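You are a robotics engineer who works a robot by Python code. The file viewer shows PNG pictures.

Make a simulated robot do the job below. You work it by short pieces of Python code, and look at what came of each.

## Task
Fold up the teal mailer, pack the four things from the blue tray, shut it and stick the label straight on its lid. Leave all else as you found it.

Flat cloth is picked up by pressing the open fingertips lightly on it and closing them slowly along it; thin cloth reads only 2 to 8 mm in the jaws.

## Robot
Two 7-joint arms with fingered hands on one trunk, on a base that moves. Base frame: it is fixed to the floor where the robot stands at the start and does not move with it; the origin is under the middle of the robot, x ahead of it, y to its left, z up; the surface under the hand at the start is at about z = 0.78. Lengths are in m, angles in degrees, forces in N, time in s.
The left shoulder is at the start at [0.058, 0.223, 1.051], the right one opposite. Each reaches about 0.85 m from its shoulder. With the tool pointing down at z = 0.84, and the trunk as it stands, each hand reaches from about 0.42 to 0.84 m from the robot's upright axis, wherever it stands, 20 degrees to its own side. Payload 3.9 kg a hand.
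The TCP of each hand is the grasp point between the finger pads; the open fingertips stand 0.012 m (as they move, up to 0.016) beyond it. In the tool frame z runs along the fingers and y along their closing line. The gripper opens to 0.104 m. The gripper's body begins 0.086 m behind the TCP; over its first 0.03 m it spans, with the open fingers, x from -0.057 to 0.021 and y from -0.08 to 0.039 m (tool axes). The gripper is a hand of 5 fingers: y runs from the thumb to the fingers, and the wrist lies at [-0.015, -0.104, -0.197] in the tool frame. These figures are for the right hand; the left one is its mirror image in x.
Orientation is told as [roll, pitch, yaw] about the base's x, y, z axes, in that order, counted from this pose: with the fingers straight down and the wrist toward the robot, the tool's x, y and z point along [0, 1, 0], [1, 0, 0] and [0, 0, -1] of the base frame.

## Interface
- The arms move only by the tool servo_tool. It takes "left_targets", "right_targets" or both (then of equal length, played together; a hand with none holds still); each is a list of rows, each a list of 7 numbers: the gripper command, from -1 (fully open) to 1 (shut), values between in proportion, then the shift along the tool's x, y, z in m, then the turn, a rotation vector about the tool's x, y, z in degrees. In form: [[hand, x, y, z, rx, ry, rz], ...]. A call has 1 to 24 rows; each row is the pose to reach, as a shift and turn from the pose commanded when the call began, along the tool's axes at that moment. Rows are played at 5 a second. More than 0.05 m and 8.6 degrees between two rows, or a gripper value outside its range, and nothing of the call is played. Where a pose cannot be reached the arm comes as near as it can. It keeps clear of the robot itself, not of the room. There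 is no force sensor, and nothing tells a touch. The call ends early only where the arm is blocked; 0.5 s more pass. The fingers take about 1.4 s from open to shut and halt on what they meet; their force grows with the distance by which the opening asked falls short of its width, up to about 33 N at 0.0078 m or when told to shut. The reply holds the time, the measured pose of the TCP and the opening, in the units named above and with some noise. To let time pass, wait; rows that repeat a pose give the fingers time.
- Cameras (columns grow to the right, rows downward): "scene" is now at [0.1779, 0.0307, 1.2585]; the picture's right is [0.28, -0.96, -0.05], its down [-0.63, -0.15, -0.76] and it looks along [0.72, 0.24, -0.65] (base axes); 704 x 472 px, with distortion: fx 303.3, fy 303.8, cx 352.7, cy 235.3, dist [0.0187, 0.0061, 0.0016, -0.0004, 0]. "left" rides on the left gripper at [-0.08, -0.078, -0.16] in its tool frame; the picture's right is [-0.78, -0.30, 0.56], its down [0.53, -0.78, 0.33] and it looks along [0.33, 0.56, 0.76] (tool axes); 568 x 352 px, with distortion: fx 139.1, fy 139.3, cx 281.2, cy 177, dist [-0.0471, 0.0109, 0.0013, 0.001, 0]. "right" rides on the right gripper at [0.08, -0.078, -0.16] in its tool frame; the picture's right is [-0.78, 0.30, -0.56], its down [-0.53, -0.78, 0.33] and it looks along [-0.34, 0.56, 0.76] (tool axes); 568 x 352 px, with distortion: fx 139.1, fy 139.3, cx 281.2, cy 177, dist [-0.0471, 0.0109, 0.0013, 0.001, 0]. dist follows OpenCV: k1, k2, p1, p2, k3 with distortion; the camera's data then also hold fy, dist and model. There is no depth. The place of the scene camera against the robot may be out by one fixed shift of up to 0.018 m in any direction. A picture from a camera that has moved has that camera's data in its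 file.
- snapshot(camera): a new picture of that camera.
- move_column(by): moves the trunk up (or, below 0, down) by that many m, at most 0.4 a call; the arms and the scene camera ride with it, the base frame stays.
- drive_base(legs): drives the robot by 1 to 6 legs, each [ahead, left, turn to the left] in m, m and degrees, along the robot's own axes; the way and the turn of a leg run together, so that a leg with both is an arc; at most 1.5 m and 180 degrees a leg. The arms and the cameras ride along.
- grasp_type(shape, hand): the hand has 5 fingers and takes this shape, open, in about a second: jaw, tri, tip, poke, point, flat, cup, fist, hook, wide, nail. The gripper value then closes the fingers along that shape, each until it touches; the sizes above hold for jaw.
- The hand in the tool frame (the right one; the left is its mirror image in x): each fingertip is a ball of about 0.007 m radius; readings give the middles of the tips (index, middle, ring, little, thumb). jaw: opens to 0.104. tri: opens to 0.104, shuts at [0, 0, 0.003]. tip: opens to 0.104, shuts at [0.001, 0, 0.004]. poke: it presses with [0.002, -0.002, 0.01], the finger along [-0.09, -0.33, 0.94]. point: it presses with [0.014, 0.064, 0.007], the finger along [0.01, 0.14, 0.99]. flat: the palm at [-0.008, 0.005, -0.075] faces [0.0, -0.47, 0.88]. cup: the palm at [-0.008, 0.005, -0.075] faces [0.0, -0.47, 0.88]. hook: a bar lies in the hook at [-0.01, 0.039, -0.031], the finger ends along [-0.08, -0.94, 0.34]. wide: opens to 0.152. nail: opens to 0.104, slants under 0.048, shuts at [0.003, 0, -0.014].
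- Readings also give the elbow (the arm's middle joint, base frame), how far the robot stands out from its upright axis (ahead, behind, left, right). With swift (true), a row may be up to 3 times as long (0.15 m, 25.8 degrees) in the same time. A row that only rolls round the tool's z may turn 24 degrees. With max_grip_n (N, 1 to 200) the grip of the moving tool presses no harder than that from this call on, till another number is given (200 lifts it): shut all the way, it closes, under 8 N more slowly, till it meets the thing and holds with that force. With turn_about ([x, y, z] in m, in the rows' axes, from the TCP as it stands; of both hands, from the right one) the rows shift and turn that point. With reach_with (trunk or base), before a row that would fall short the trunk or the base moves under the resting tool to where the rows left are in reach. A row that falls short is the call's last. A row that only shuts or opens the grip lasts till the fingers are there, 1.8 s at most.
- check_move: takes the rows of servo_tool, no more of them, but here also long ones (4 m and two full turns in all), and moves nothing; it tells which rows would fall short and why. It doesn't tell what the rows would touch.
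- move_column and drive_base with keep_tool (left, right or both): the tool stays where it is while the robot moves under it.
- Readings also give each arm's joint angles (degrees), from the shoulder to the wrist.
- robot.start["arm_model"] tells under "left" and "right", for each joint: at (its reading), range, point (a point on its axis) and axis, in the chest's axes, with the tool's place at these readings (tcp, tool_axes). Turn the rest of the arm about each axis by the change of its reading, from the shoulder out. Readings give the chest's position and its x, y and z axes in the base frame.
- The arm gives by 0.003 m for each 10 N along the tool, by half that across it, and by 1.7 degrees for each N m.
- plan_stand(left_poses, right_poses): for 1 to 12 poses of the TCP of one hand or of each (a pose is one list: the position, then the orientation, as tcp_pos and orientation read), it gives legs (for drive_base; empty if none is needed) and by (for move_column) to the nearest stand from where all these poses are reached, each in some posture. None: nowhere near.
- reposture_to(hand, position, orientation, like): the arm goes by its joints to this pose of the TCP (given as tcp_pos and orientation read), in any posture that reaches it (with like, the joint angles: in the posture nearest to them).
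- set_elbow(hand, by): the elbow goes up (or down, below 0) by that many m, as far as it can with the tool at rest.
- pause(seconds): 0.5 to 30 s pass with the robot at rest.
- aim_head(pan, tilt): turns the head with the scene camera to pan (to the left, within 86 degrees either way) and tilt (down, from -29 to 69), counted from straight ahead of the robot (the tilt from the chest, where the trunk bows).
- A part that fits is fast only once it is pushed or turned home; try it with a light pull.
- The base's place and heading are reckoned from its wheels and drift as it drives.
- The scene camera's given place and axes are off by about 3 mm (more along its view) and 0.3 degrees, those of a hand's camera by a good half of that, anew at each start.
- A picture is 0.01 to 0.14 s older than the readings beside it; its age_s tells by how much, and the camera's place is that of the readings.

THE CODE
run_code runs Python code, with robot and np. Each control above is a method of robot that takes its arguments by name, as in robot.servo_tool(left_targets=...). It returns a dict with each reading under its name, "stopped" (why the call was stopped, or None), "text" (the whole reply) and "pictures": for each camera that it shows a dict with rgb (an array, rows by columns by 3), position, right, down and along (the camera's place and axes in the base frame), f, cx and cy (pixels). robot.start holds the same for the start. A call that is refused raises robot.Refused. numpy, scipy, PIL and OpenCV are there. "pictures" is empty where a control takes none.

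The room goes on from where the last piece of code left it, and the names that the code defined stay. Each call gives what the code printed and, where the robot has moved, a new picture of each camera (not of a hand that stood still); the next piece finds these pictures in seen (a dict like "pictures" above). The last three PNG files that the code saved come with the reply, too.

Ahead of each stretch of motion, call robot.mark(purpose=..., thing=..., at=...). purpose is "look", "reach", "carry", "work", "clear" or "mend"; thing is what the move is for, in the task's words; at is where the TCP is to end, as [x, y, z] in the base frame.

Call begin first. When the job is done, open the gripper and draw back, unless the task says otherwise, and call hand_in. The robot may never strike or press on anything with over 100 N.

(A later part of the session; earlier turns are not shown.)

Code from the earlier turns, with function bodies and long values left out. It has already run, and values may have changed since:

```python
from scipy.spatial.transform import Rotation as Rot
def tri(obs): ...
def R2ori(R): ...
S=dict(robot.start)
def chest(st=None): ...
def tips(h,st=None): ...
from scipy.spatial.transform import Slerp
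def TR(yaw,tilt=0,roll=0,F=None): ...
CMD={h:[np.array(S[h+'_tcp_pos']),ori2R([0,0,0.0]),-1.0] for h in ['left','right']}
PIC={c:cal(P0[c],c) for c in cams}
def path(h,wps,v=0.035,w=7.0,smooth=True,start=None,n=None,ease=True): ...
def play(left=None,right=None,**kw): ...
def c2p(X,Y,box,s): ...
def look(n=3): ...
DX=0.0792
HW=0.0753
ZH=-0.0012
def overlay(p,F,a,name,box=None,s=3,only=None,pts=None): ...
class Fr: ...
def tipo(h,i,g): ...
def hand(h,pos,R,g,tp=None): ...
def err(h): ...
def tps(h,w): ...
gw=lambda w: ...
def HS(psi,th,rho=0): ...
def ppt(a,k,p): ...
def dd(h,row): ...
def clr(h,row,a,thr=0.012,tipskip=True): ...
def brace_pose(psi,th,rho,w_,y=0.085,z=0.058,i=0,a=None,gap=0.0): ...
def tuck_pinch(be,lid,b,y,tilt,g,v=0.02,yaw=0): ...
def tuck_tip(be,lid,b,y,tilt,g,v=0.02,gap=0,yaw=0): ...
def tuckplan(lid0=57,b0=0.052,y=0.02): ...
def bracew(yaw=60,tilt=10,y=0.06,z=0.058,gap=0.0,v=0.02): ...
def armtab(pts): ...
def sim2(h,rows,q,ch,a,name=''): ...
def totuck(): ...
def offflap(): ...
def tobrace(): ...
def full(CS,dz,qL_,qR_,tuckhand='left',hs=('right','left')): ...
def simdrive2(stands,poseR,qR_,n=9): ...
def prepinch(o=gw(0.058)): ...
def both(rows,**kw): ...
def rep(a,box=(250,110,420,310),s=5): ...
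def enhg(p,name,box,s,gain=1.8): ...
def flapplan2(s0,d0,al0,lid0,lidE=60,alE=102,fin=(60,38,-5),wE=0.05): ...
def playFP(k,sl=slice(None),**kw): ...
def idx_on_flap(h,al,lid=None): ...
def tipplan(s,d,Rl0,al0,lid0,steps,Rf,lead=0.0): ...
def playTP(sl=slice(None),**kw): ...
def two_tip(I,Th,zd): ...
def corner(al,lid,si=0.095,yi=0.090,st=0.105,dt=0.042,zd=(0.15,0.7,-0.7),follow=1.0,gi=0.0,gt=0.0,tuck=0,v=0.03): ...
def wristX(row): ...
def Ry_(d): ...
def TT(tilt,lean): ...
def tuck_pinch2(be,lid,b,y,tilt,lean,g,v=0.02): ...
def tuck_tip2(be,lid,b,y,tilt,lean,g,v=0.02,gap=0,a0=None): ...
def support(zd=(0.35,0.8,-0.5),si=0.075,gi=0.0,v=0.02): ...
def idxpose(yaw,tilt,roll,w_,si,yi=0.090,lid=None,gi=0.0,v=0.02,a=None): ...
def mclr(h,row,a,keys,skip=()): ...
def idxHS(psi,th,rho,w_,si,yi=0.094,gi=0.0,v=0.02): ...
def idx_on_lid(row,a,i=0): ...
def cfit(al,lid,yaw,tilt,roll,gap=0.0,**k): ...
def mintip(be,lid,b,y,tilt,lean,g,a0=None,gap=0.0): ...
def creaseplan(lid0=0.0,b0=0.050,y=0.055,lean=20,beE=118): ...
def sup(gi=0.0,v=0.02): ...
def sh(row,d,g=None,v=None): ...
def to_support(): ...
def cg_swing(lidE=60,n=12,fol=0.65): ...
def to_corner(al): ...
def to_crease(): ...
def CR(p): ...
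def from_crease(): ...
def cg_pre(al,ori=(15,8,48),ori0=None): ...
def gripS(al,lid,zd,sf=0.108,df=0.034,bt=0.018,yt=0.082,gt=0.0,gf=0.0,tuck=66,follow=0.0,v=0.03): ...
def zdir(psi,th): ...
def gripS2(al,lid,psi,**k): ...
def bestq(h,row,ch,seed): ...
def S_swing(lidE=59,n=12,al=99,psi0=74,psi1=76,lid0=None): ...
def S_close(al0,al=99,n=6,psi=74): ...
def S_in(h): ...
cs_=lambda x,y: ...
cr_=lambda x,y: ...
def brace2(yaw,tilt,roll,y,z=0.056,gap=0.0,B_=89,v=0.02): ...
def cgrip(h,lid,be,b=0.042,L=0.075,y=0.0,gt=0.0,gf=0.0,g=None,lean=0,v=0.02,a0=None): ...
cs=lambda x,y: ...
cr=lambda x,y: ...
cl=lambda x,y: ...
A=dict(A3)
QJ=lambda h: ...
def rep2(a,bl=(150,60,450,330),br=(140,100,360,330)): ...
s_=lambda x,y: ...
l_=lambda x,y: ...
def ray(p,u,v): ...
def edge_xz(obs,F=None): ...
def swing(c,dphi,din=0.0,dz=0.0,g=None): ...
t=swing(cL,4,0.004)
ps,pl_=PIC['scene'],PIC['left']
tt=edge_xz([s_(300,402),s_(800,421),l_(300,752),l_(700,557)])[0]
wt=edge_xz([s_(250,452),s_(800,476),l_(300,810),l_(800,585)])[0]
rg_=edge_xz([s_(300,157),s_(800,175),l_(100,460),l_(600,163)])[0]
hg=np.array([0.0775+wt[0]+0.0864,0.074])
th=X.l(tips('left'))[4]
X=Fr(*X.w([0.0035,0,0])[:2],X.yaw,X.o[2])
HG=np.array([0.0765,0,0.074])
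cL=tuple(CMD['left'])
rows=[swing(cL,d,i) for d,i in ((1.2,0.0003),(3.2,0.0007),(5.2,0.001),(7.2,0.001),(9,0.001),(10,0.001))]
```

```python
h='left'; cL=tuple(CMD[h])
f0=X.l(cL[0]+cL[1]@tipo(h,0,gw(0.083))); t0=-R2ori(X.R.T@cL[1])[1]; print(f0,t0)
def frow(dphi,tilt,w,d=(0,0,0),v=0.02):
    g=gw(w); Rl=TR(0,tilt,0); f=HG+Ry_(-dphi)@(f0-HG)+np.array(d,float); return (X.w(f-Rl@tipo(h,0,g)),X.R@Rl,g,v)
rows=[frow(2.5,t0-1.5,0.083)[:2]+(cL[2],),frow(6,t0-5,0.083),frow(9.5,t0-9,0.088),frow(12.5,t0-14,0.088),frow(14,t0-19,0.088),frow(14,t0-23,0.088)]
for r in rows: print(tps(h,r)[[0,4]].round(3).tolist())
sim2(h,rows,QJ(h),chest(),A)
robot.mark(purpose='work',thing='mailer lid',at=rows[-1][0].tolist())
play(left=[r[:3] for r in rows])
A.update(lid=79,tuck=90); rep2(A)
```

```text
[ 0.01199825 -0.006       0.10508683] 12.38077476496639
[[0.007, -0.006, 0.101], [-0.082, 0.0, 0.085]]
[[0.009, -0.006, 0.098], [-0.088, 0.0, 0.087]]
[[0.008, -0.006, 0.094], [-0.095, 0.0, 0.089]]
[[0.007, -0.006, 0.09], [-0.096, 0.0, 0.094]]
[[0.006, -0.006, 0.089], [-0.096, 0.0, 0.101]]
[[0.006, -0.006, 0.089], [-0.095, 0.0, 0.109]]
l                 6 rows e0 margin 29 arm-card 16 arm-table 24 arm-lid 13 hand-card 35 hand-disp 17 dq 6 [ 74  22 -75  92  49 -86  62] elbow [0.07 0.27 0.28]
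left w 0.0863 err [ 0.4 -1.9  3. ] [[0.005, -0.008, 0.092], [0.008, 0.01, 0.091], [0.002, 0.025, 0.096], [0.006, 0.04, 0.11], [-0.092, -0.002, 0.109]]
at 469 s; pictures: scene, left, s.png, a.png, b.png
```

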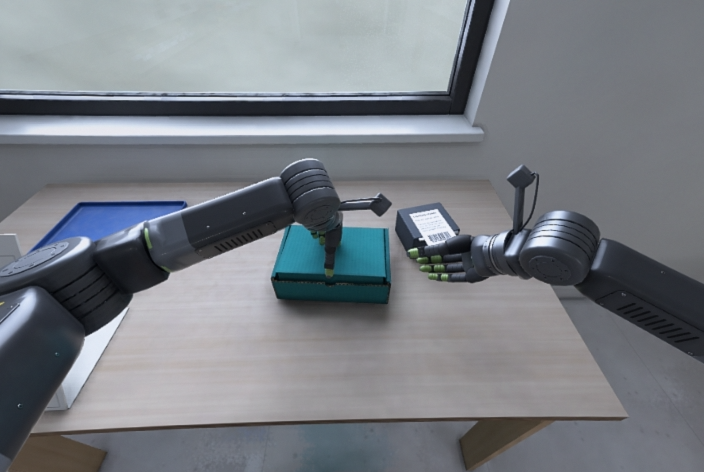

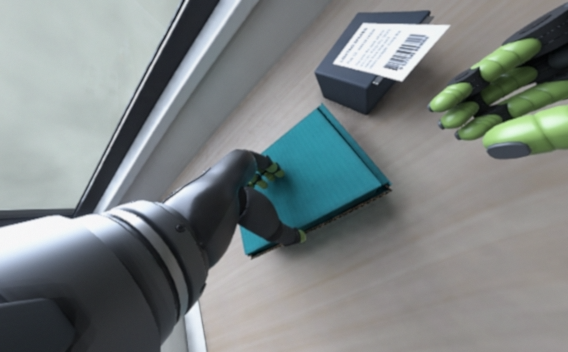

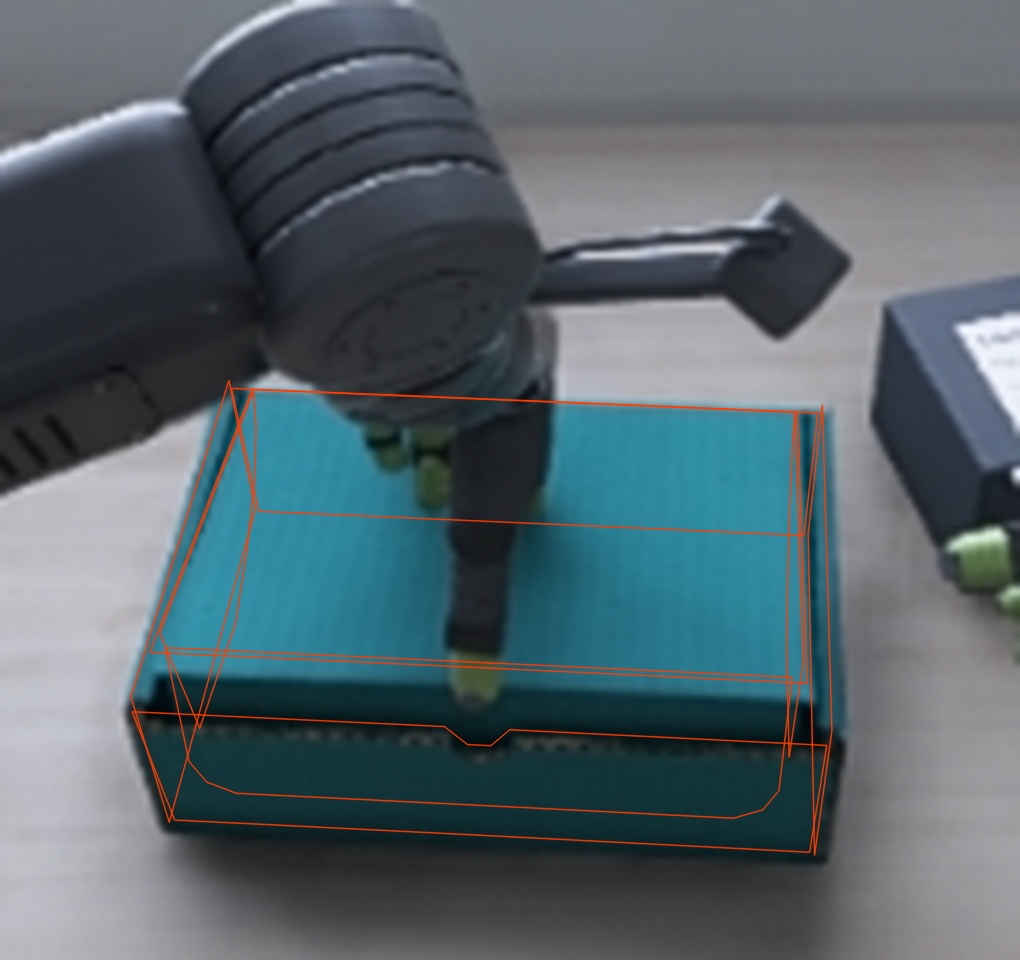

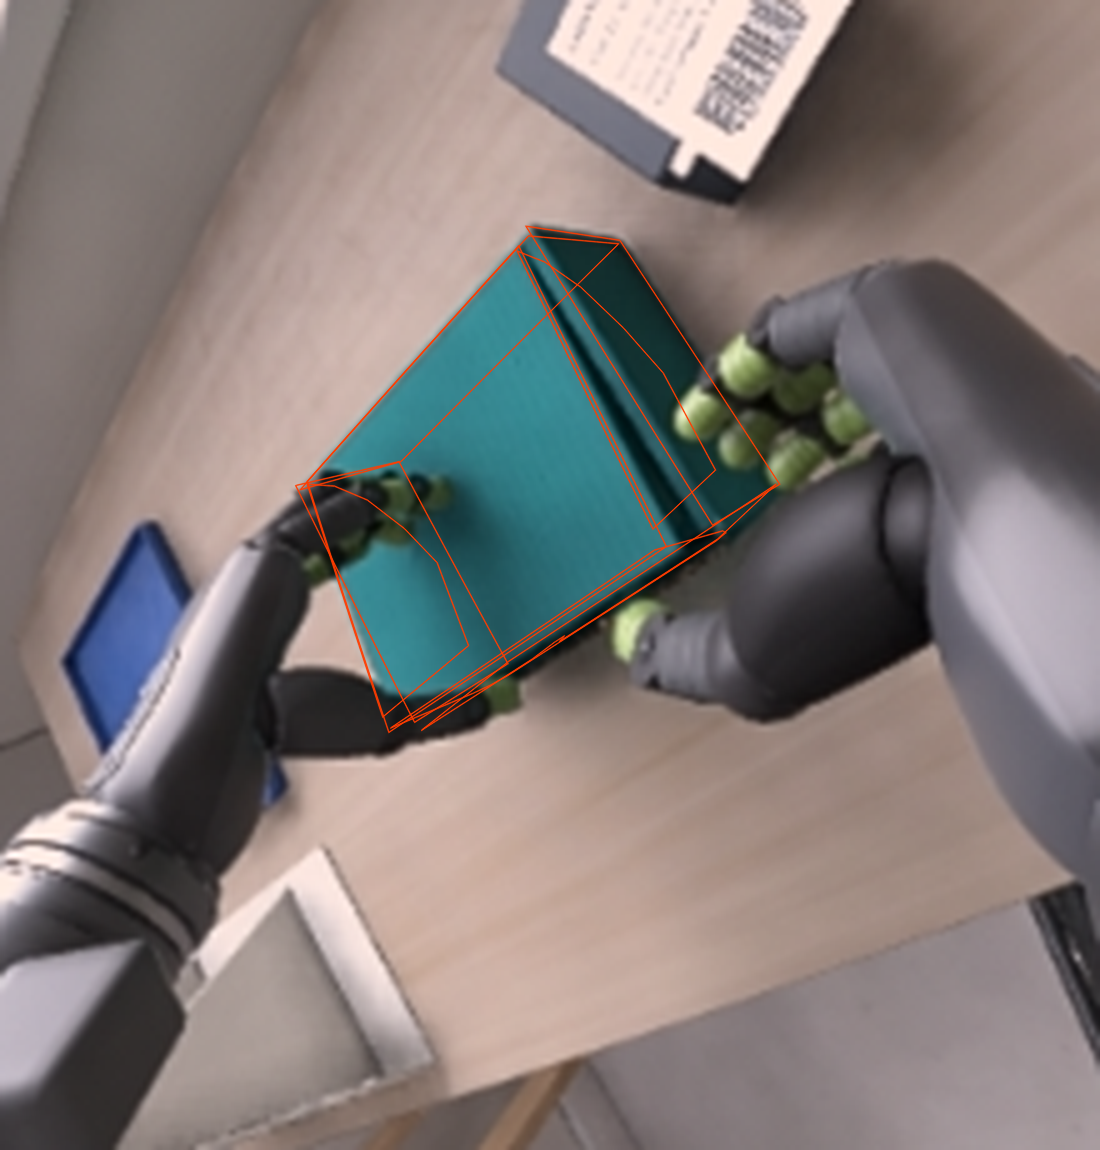

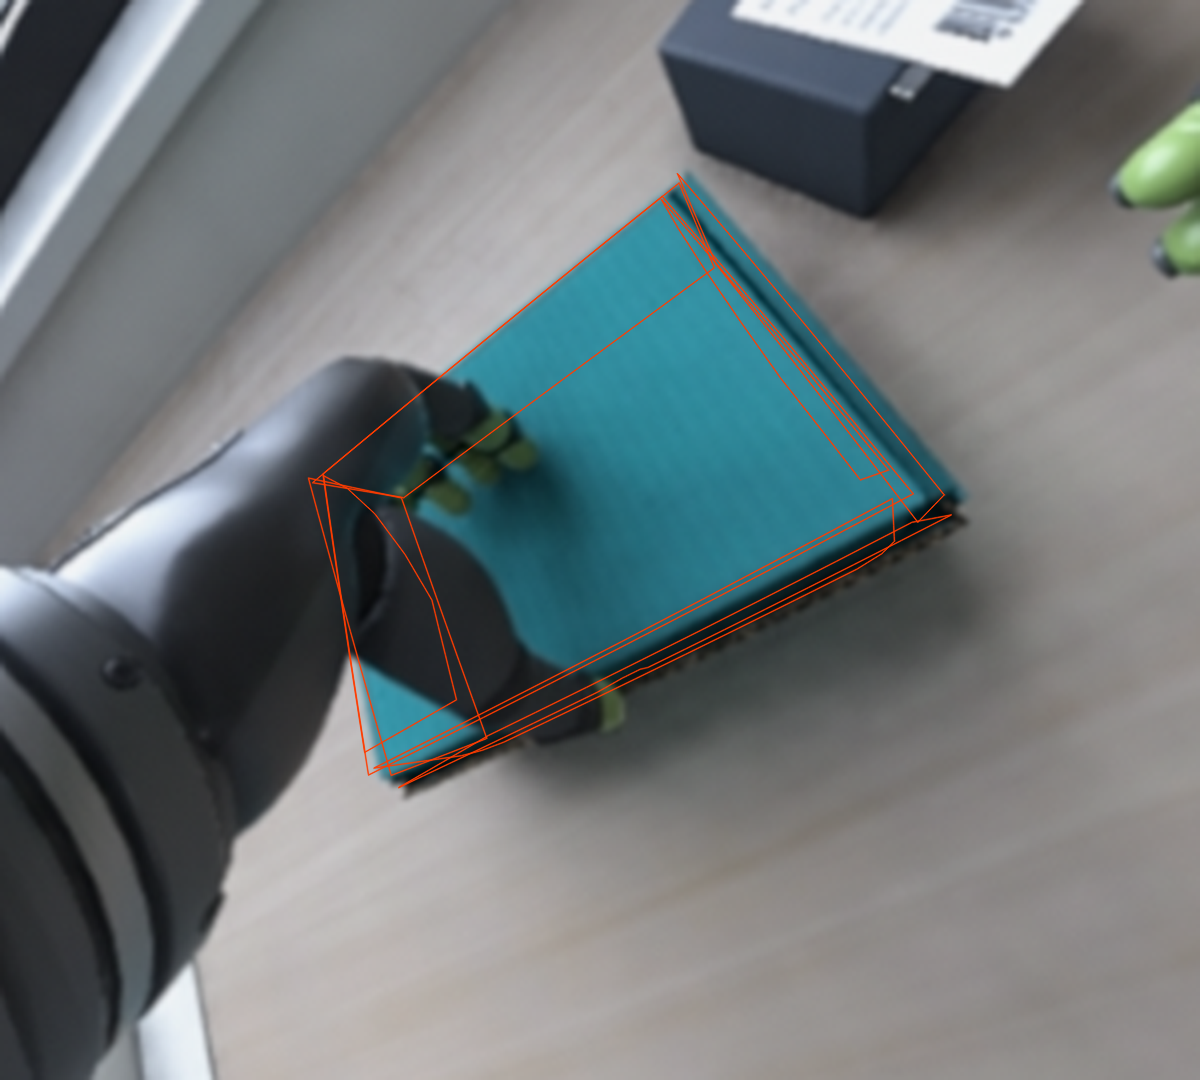

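```python
h='left'; g=gw(0.088)
def trow(p,tilt,g=g,v=0.012):
    Rl=TR(0,tilt,0); return (X.w(np.array(p)-Rl@tipo(h,4,g)),X.R@Rl,g,v)
rows=[trow((-0.09,0,0.114),-9),trow((-0.075,0,0.114),-6),trow((-0.066,0,0.108),-3),trow((-0.066,0,0.097),1),trow((-0.066,0,0.088),4),trow((-0.066,0,0.083),5),trow((-0.066,0,0.080),6)]
for r in rows: print(tps(h,r)[[0,4]].round(3).tolist())
robot.mark(purpose='work',thing='mailer lid',at=rows[-1][0].tolist())
play(left=[r[:3] for r in rows])
A.update(lid=87.6,tuck=90); rep2(A)
```

```text
[[0.012, -0.006, 0.097], [-0.09, -0.0, 0.114]]
[[0.027, -0.006, 0.102], [-0.075, 0.0, 0.114]]
[[0.037, -0.006, 0.102], [-0.066, 0.0, 0.108]]
[[0.037, -0.006, 0.098], [-0.066, 0.0, 0.097]]
[[0.037, -0.006, 0.094], [-0.066, 0.0, 0.088]]
[[0.037, -0.006, 0.091], [-0.066, 0.0, 0.083]]
[[0.037, -0.006, 0.09], [-0.066, 0.0, 0.08]]
left w 0.0883 err [-0.2  0.3  1.7] [[0.036, -0.006, 0.09], [0.036, 0.012, 0.09], [0.036, 0.027, 0.094], [0.036, 0.043, 0.11], [-0.068, 0.0, 0.081]]
at 471 s; pictures: scene, left, s.png, a.png, b.png
```

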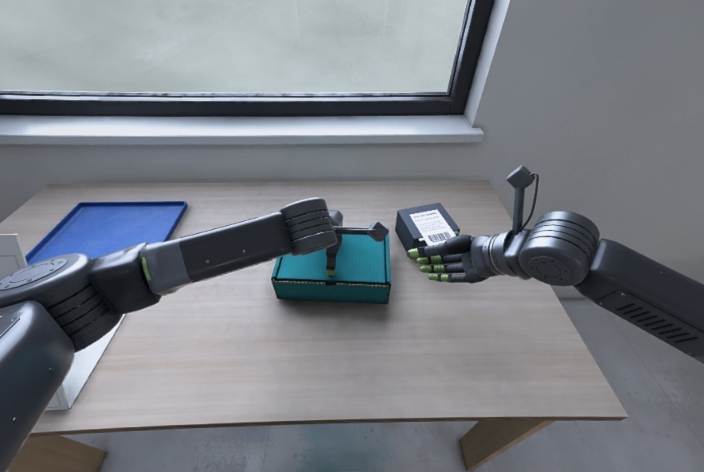

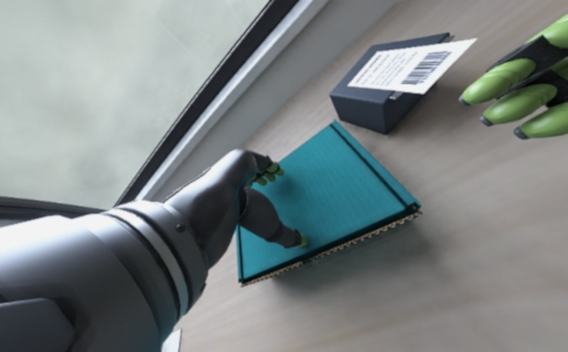

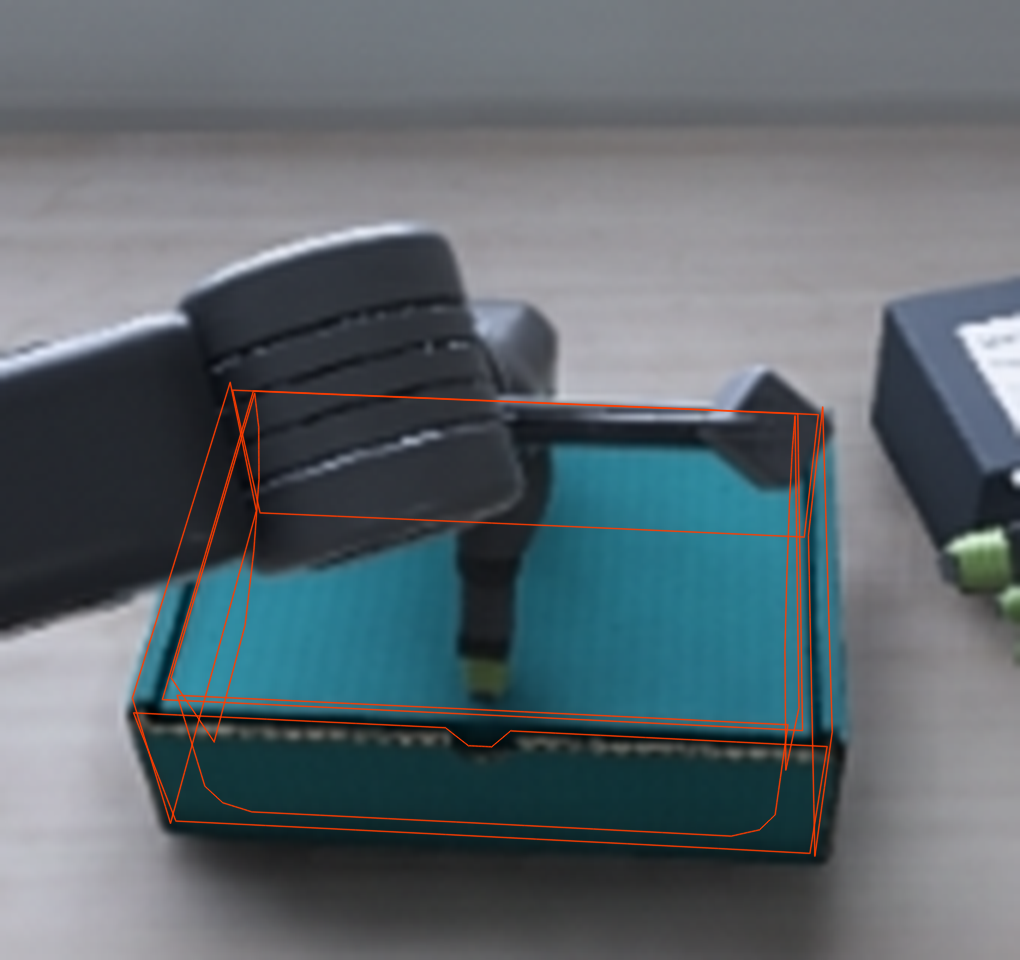

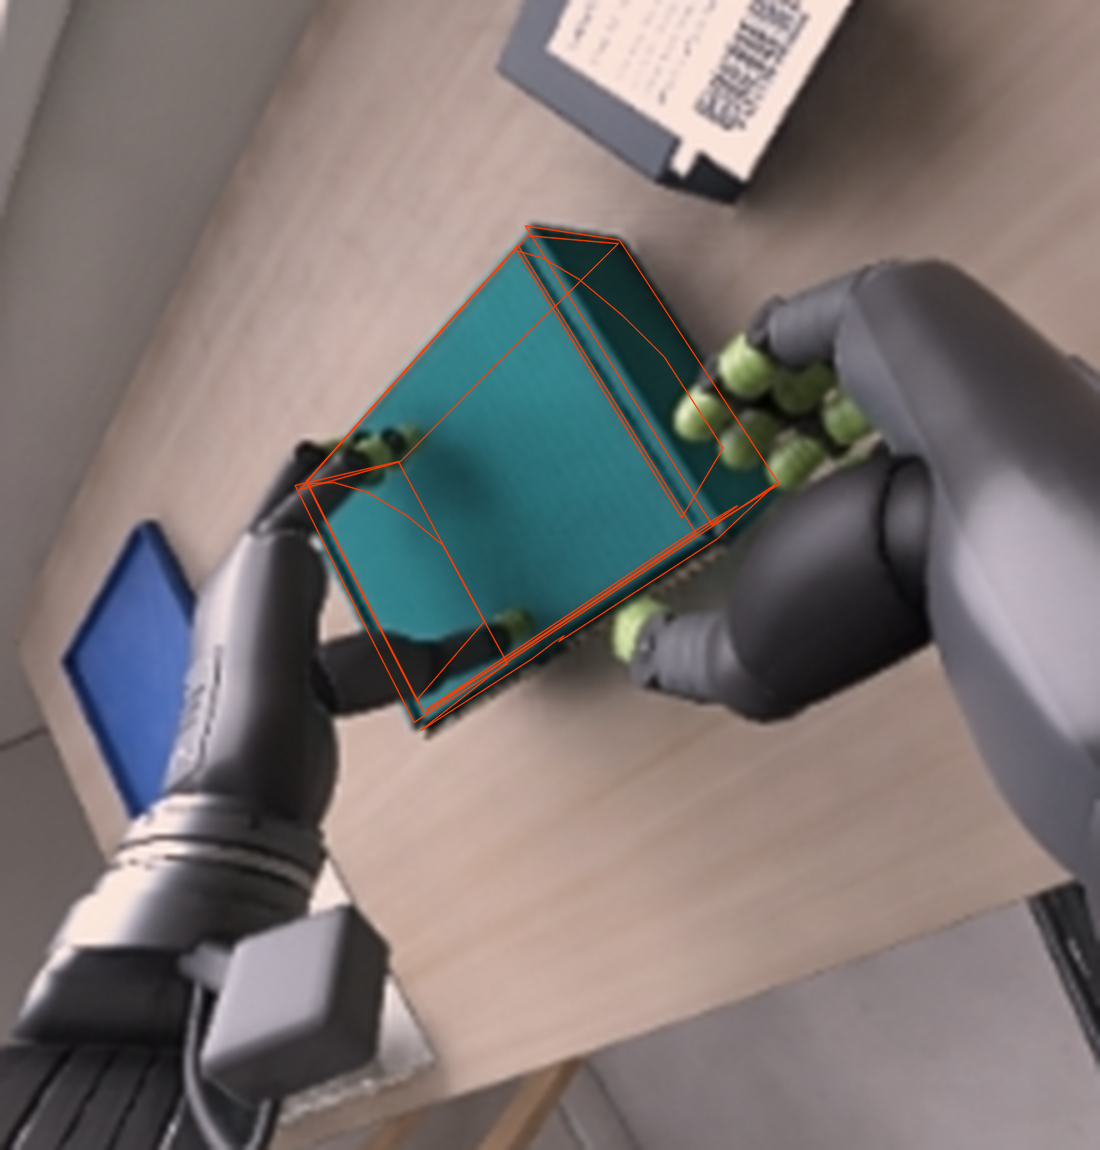

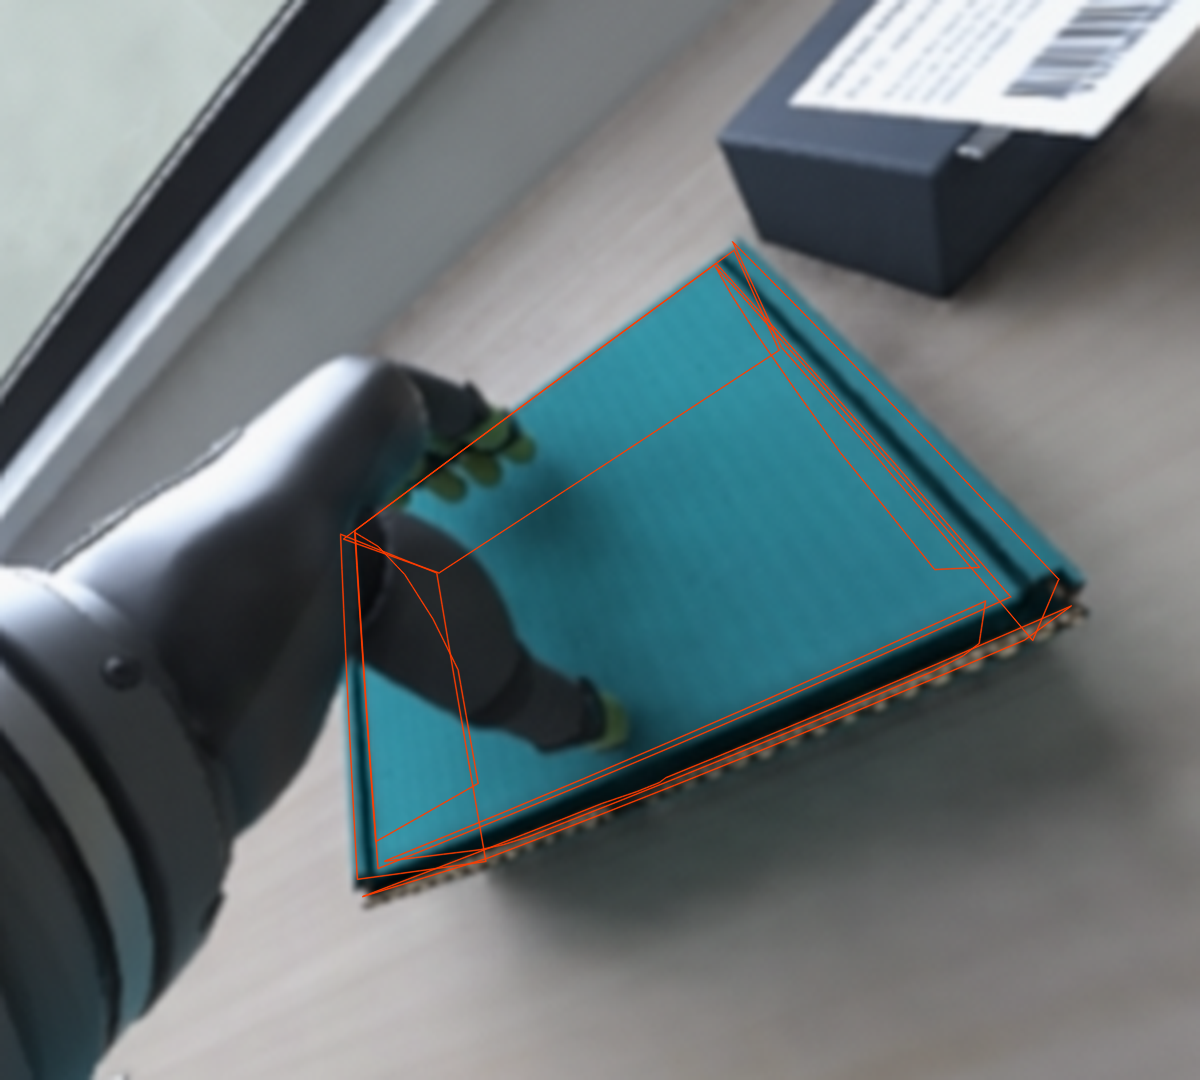

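```python
rows=[trow((-0.066,0,0.078),6),trow((-0.066,0,0.076),6.5)]
robot.mark(purpose='work',thing='mailer lid',at=rows[-1][0].tolist())
play(left=[r[:3] for r in rows])
look(3); print('err',(X.R.T@err('left')*1000).round(1),X.l(tips('left')).round(4).tolist())
enhg(PIC['left'],'b.png',(300,130,440,260),8); enhg(PIC['right'],'a.png',(220,140,320,260),9)
```

```text
err [-0.9 -2.1  3. ] [[0.0354, -0.0087, 0.0878], [0.0357, 0.0094, 0.0881], [0.0353, 0.0241, 0.092], [0.0347, 0.0407, 0.1083], [-0.0659, -0.002, 0.0787]]
at 472 s; pictures: scene, b.png, a.png
```

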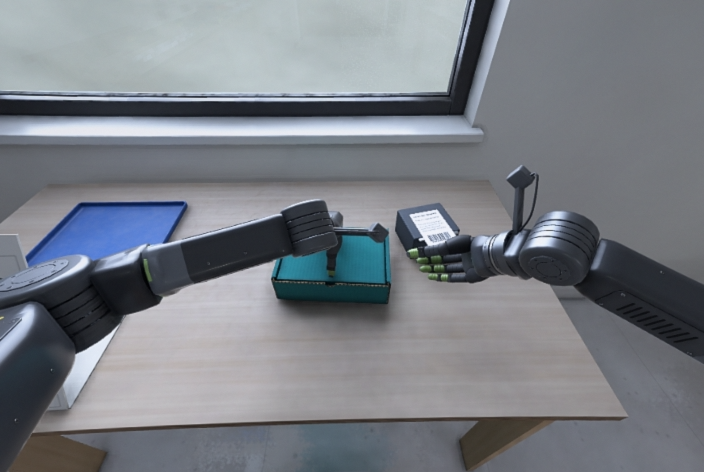

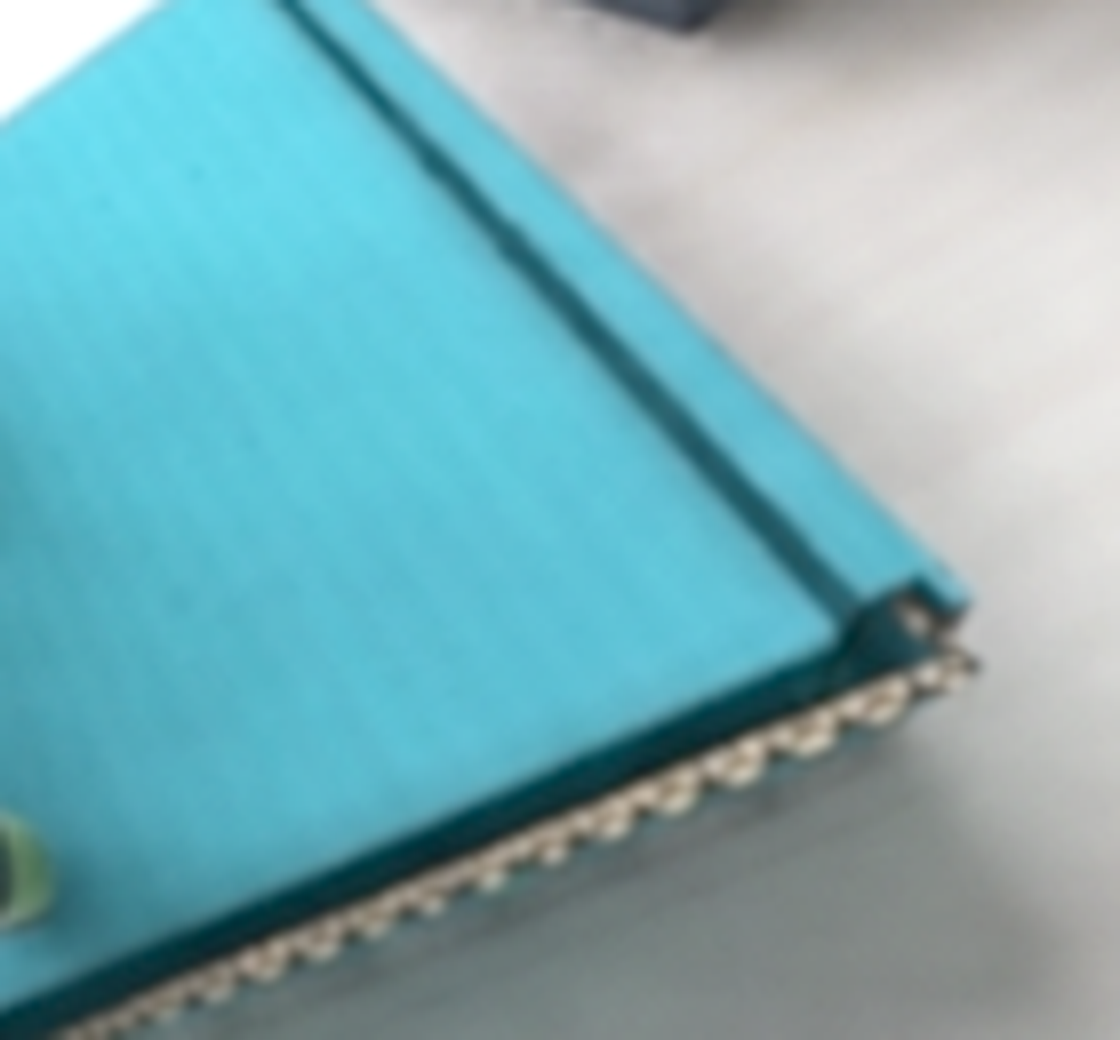

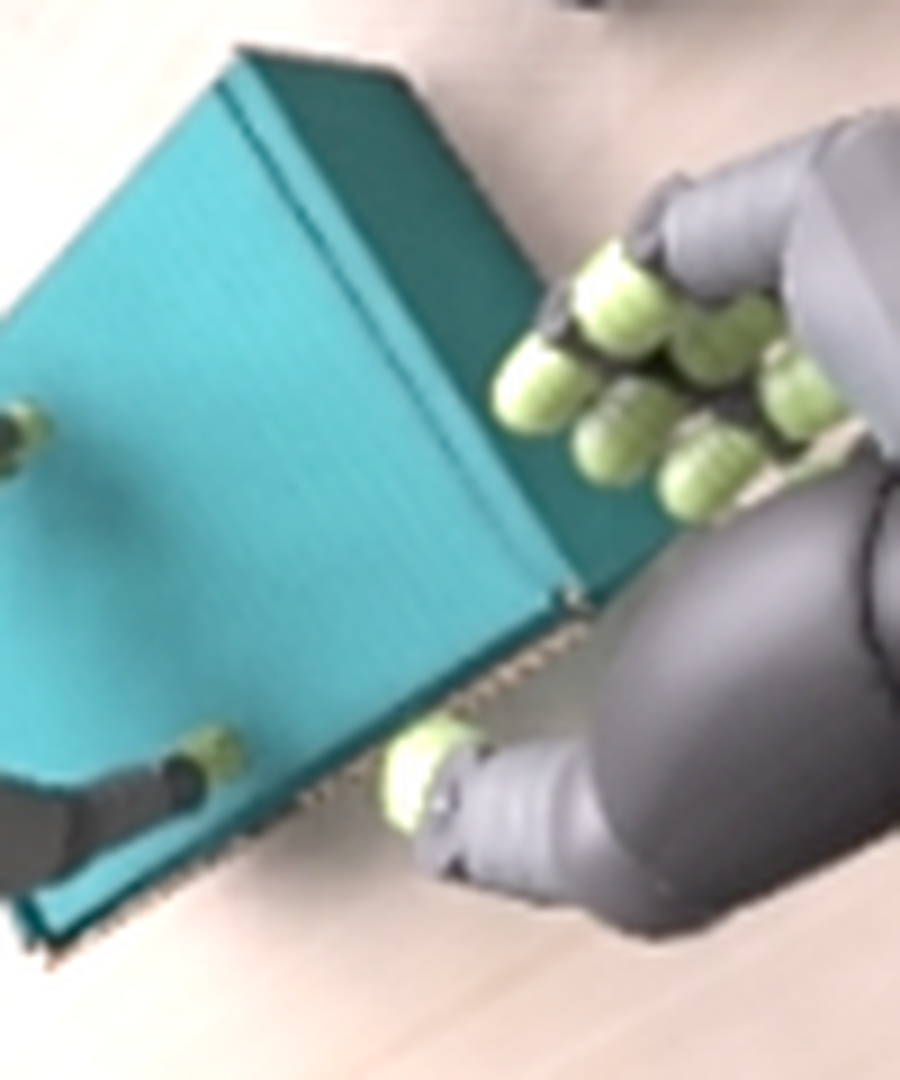

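```python
look(6)
P1={k:PIC[k] for k in ('scene','left','right')}
enhg(P1['left'],'b.png',(320,20,490,145),7); enhg(P1['right'],'a.png',(230,50,325,150),11); enhg(P1['scene'],'s.png',(385,190,475,265),12)
```

```text
at 472 s; pictures: b.png, a.png, s.png
```

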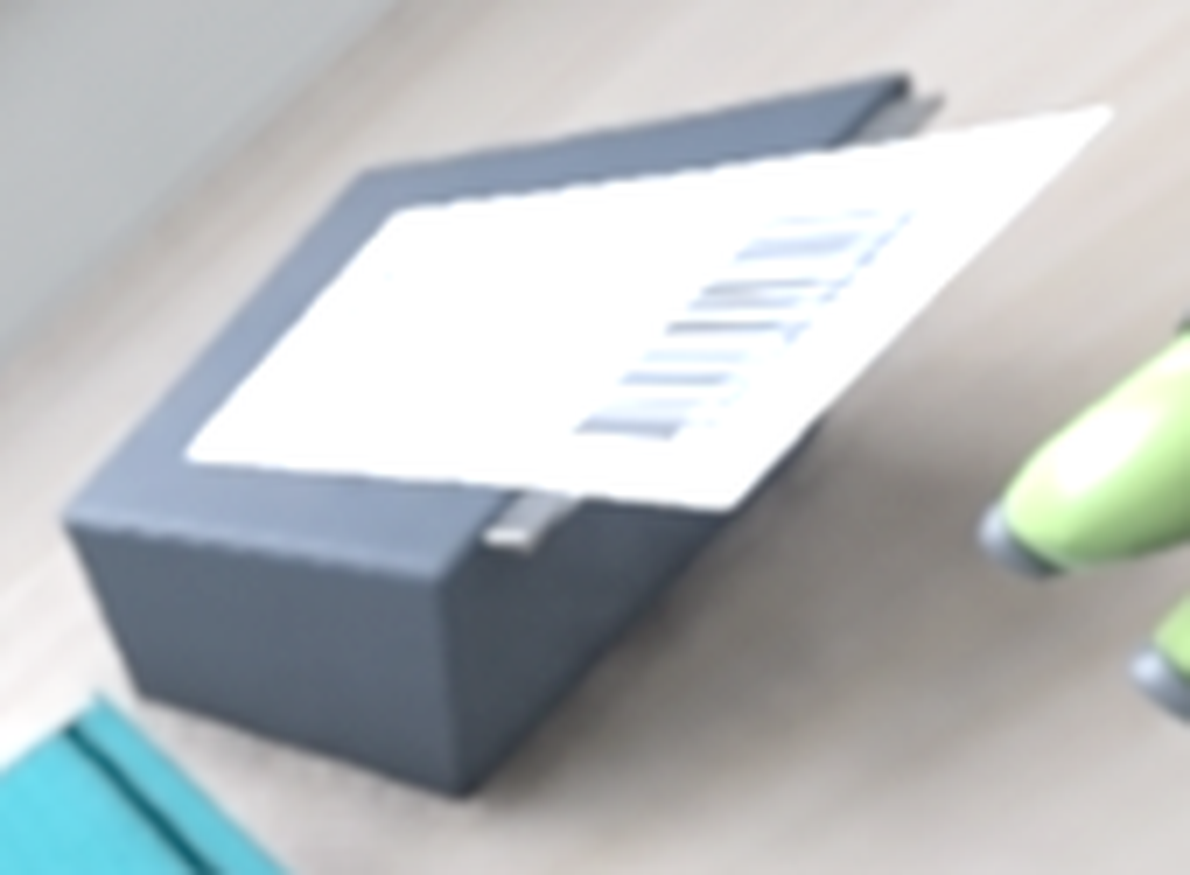

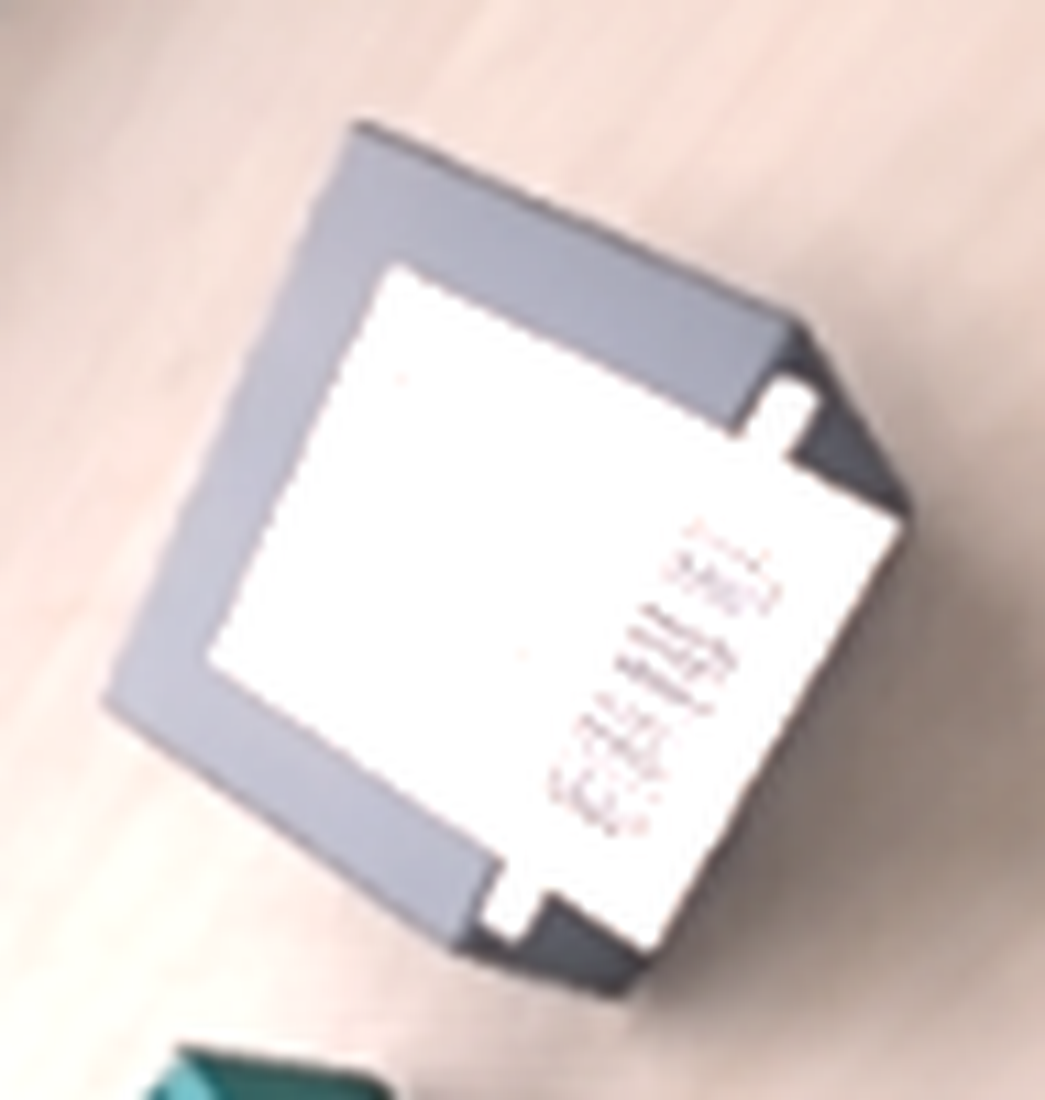

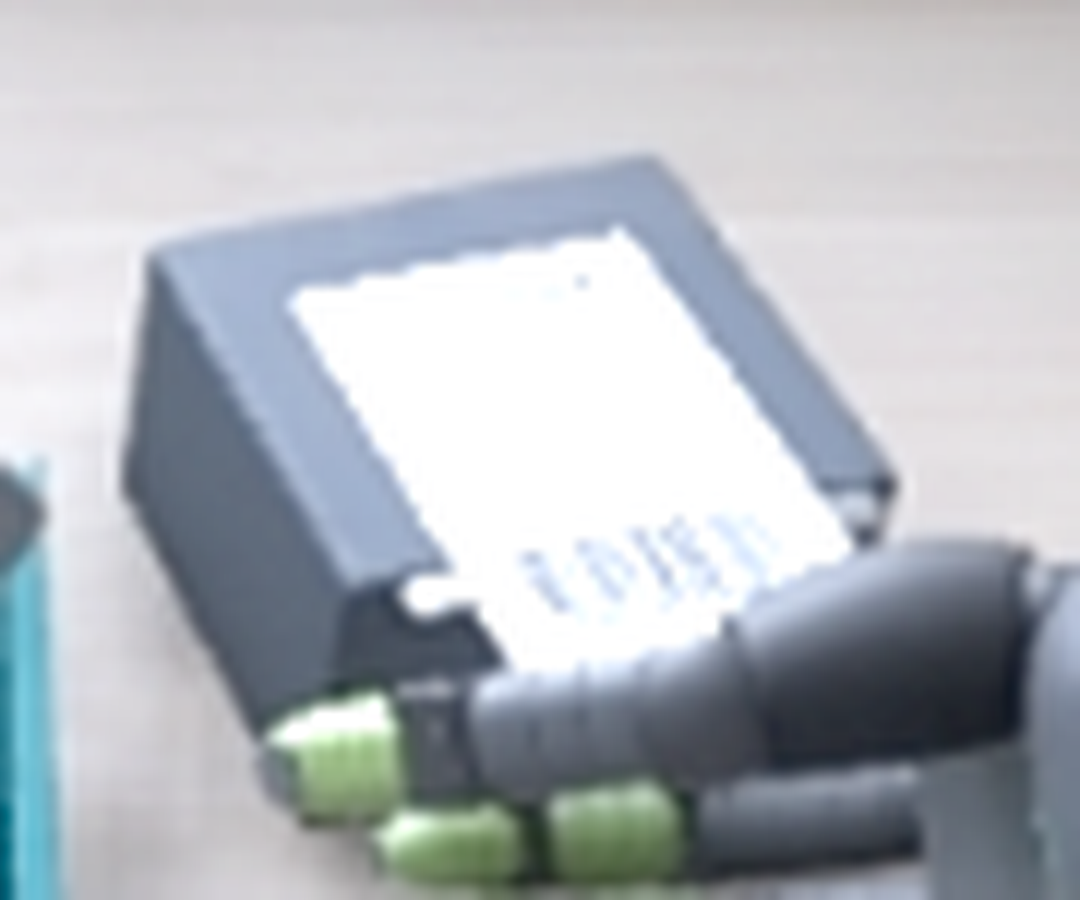

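```python
l_=lambda x,y:(P1['left'],c2p(x,y,(320,20),7)); r_=lambda x,y:(P1['right'],c2p(x,y,(230,50),11)); s_=lambda x,y:(P1['scene'],c2p(x,y,(385,190),12))
def tw(*o):
    P,res=tri([(p,*uv) for p,uv in o]); return np.array(P),res
pts={'BL':(l_(184,459),r_(206,658),s_(287,294)),'BR':(l_(397,211),r_(394,261),s_(622,228)),'FL':(l_(735,513),r_(650,953)),'FR':(l_(1117,106),r_(908,522)),
'dTFL':(l_(440,585),r_(452,948),s_(345,592)),'dTFR':(l_(908,72),r_(800,322),s_(897,478)),'dTBL':(l_(62,522),r_(101,700),s_(148,252)),'dTBR':(l_(362,173),r_(355,122),s_(656,154)),'dBFL':(l_(465,800),r_(625,998),s_(305,826)),
'barL':(l_(528,541),r_(517,945)),'barR':(l_(945,94),r_(822,398))}
LP={}
for k,o in pts.items():
    LP[k],res=tw(*o); print(k,X.l(LP[k]).round(4),res)
for a,b in (('BL','BR'),('FL','FR'),('BL','FL'),('BR','FR'),('dTFL','dTFR'),('dTFL','dTBL')):
    d=X.R.T@(LP[a]-LP[b]); print(a,b,round(np.linalg.norm(d),4),round(np.degrees(np.arctan2(d[1],d[0])),1))
```

```text
BL [ 0.1316 -0.1746  0.0734] [[-0.7, -0.2], [0.5, 0.2], [0.1, 0.0]]
BR [ 0.1576 -0.2481  0.0726] [[-0.4, 0.3], [-0.3, 0.1], [0.4, 0.2]]
FL [ 0.0213 -0.2117  0.0723] [[-0.2, -0.1], [0.1, 0.1]]
FR [ 0.0475 -0.2856  0.0712] [[1.2, 0.2], [-0.5, -0.3]]
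dTFL [ 0.0502 -0.1809  0.0688] [[-0.8, 0.0], [0.4, 0.3], [0.2, -0.1]]
dTFR [ 0.0863 -0.2923  0.0707] [[-0.2, 0.2], [-0.3, 0.1], [0.2, 0.0]]
dTBL [ 0.15   -0.1476  0.0686] [[-0.6, 0.1], [0.5, 0.3], [0.3, -0.2]]
dTBR [ 0.1859 -0.2585  0.0708] [[-0.2, -0.1], [0.1, 0.0], [-0.0, 0.1]]
dBFL [ 0.0493 -0.1827 -0.0004] [[-0.1, 0.2], [-0.4, -0.0], [0.3, 0.2]]
barL [ 0.0405 -0.1927  0.0736] [[0.5, 0.2], [-0.3, -0.1]]
barR [ 0.074  -0.2877  0.0712] [[0.8, 0.2], [-0.4, -0.2]]
BL BR 0.0779 109.5
FL FR 0.0784 109.5
BL FL 0.1163 18.6
BR FR 0.1164 18.8
dTFL dTFR 0.1171 108.0
dTFL dTBL 0.1053 -161.5
at 472 s; pictures: none, as the robot has not moved
```

```python
fe=(LP['FL']+LP['FR'])/2; LF=Fr(fe[0],fe[1],X.yaw+18.8,X.o[2]+0.0722)
print('label front',X.l(LF.o))
# dispenser cloud in the present frame
def boxcloud(c,z0,z1,n=9):
    c=np.array(c); out=[]
    for u in np.linspace(0,1,n):
        for v in np.linspace(0,1,n):
            p=(c[0]*(1-u)+c[1]*u)*(1-v)+(c[3]*(1-u)+c[2]*u)*v
            zs=np.linspace(z0,z1,7) if (u in(0,1) or v in(0,1)) else [z1]
            out+=[[p[0],p[1],z] for z in zs]
    return np.array(out)
DSP2=np.r_[boxcloud([LP[k] for k in('dTFL','dTFR','dTBR','dTBL')],0.7793,X.o[2]+0.0705,21),np.array([LF.w([0.0243,y,z]) for y in np.linspace(-0.05,0.05,41) for z in(-0.001,-0.004)])]
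LBL=np.array([LF.w([x,y,0]) for x in np.linspace(0,0.116,24) for y in np.linspace(-0.039,0.039,21)])
def cd(h,row,P):
    C,r_,L=hand(h,*row[:3]); D=np.linalg.norm(C[:,None]-P[None],axis=2).min(1)-r_; i=D.argmin(); return round(D[i]*1000),L[i]
def tabd(h,row):
    C,r_,L=hand(h,*row[:3]); D=C[:,2]-r_-0.7793; i=D.argmin(); return round(D[i]*1000),L[i]
def lgrasp(depth,w,th=3,y=0.0,dz=0.0,v=0.02):
    R=LF.R@HS(0,th,90); return (LF.w([depth,y,dz])-R@np.array([0,0,0.004]),R,gw(w),v)
A.update(lid=88,tuck=90,dL=90,dR=90)
h='right'; c=tuple(CMD[h])+(0.02,); print(X.l(c[0]))
pre=lgrasp(-0.028,0.03); gr=lgrasp(0.010,0.03)
sl=Slerp([0,1],Rot.from_matrix([c[1],pre[1]]))
m1=(X.w([-0.05,-0.245,0.11]),sl(0.65).as_matrix(),gw(0.036),0.035)
rows=path(h,[m1,pre])
q=sim2(h,rows,QJ(h),chest(),A,'pre')
for r in rows: print(cd(h,r,DSP2),cd(h,r,LBL),tabd(h,r),round(mclr(h,r,A,('lid','oR','F'))*1000),end=' | ')
print()
q=sim2(h,path(h,[gr],start=pre),q,chest(),A,'grasp'); print(cd(h,gr,DSP2),cd(h,gr,LBL),tabd(h,gr))
def lplace(al,zt,x=-0.058,y=-0.014,depth=0.010,w=0.0,v=0.02):
    R=X.R@HS(0,3+al,90); p=np.array([0.058-(0.116-depth)*np.cos(np.radians(al)),y,0.0745+zt+(0.116-depth)*np.sin(np.radians(al))]); return (X.w(p)-R@np.array([0,0,0.004]),R,gw(w),v)
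lift=(gr[0]+LF.R@np.array([-0.02,0,0.05]),gr[1],1.0,0.03)
q=sim2(h,path(h,[lift,lplace(8,0.03),lplace(11,0)],start=gr),q,chest(),A,'place')
for al in (8,9,10,11,12,13): print(al,clr(h,lplace(al,0),A,0.012))
```

```text
label front [ 0.03440474 -0.24864675  0.0722    ]
[-0.07702969 -0.16246163  0.15790075]
r pre            13 rows e3 margin 2 arm-card 70 arm-table 11 arm-lid 21 hand-card 58 hand-disp 2 dq 10 [ 12  10  -1 111  20 -69 170] elbow [-0.16 -0.33  0.06]
(105, 'idx0.83') (91, 'idx0.83') (108, 'lit0.83') 66 | (101, 'idx0.94') (85, 'idx0.83') (100, 'lit0.83') 70 | (97, 'idx1.00') (80, 'idx0.89') (93, 'lit0.83') 74 | (93, 'idx1.00') (74, 'idx1.00') (87, 'lit0.83') 78 | (92, 'idx1.00') (70, 'idx1.00') (81, 'lit0.83') 84 | (91, 'idx1.00') (68, 'idx1.00') (75, 'lit0.83') 89 | (91, 'idx1.00') (67, 'idx1.00') (71, 'lit0.83') 95 | (91, 'idx1.00') (67, 'idx1.00') (66, 'lit0.78') 102 | (83, 'idx1.00') (58, 'idx1.00') (60, 'lit0.56') 101 | (72, 'idx1.00') (48, 'idx1.00') (53, 'lit0.56') 99 | (62, 'idx1.00') (38, 'idx1.00') (46, 'ring0.56') 97 | (53, 'idx1.00') (32, 'idx1.00') (38, 'mid0.56') 95 | (50, 'mid1.00') (29, 'th1.00') (35, 'mid0.56') 95 | 
r grasp           2 rows e0 margin 2 arm-card 71 arm-table 10 arm-lid 19 hand-card 67 hand-disp 1 dq 4 [ 18   8  -3 103  18 -68 170] elbow [-0.13 -0.32  0.07]
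(17, 'idx1.00') (15, 'idx1.00') (35, 'mid0.56')
r place          17 rows e121 margin 2 arm-card 49 arm-table 11 arm-lid 12 hand-card 37 hand-disp -0 dq 6 [ 13 -21 -19 100 -44 -84 170] elbow [-0.16 -0.15  0.08]
8 ['F:idx0.56 -9,ring0.61 -9,lit0.67 -6,mid0.56 -4', 'lid:idx0.67 -8,ring0.72 -8,mid0.72 -8,lit0.83 -6', 'tuck:mid0.67 -8,idx0.67 -8,ring0.67 -7,lit0.78 -5']
9 ['F:idx0.56 -7,ring0.61 -6,lit0.67 -4,mid0.56 -3', 'lid:mid0.72 -7,idx0.67 -7,ring0.72 -6,lit0.83 -4', 'tuck:mid0.67 -6,idx0.67 -5,ring0.67 -5,lit0.78 -2']
10 ['F:idx0.56 -5,ring0.61 -4,mid0.56 -1,lit0.67 -1', 'lid:mid0.67 -5,idx0.67 -5,ring0.72 -4,lit0.83 -1', 'tuck:mid0.67 -4,idx0.67 -3,ring0.67 -2,lit0.78 0']
11 ['F:idx0.56 -2,ring0.61 -1,mid0.56 0,lit0.72 1', 'lid:mid0.67 -3,idx0.67 -2,ring0.72 -1,lit0.78 1', 'tuck:mid0.67 -1,idx0.61 -1,ring0.67 0,lit0.78 3']
12 ['F:idx0.56 0,ring0.61 1,mid0.56 2,lit0.72 4', 'lid:mid0.67 -1,idx0.67 0,ring0.72 1,lit0.78 3', 'tuck:mid0.67 1,idx0.61 2,ring0.67 2,lit0.78 5']
13 ['F:idx0.56 3,ring0.61 4,mid0.56 4,lit0.72 6', 'lid:mid0.67 2,idx0.67 2,ring0.72 3,lit0.78 6', 'tuck:mid0.67 3,idx0.61 4,ring0.67 5,lit0.78 7']
at 472 s; pictures: none, as the robot has not moved
```

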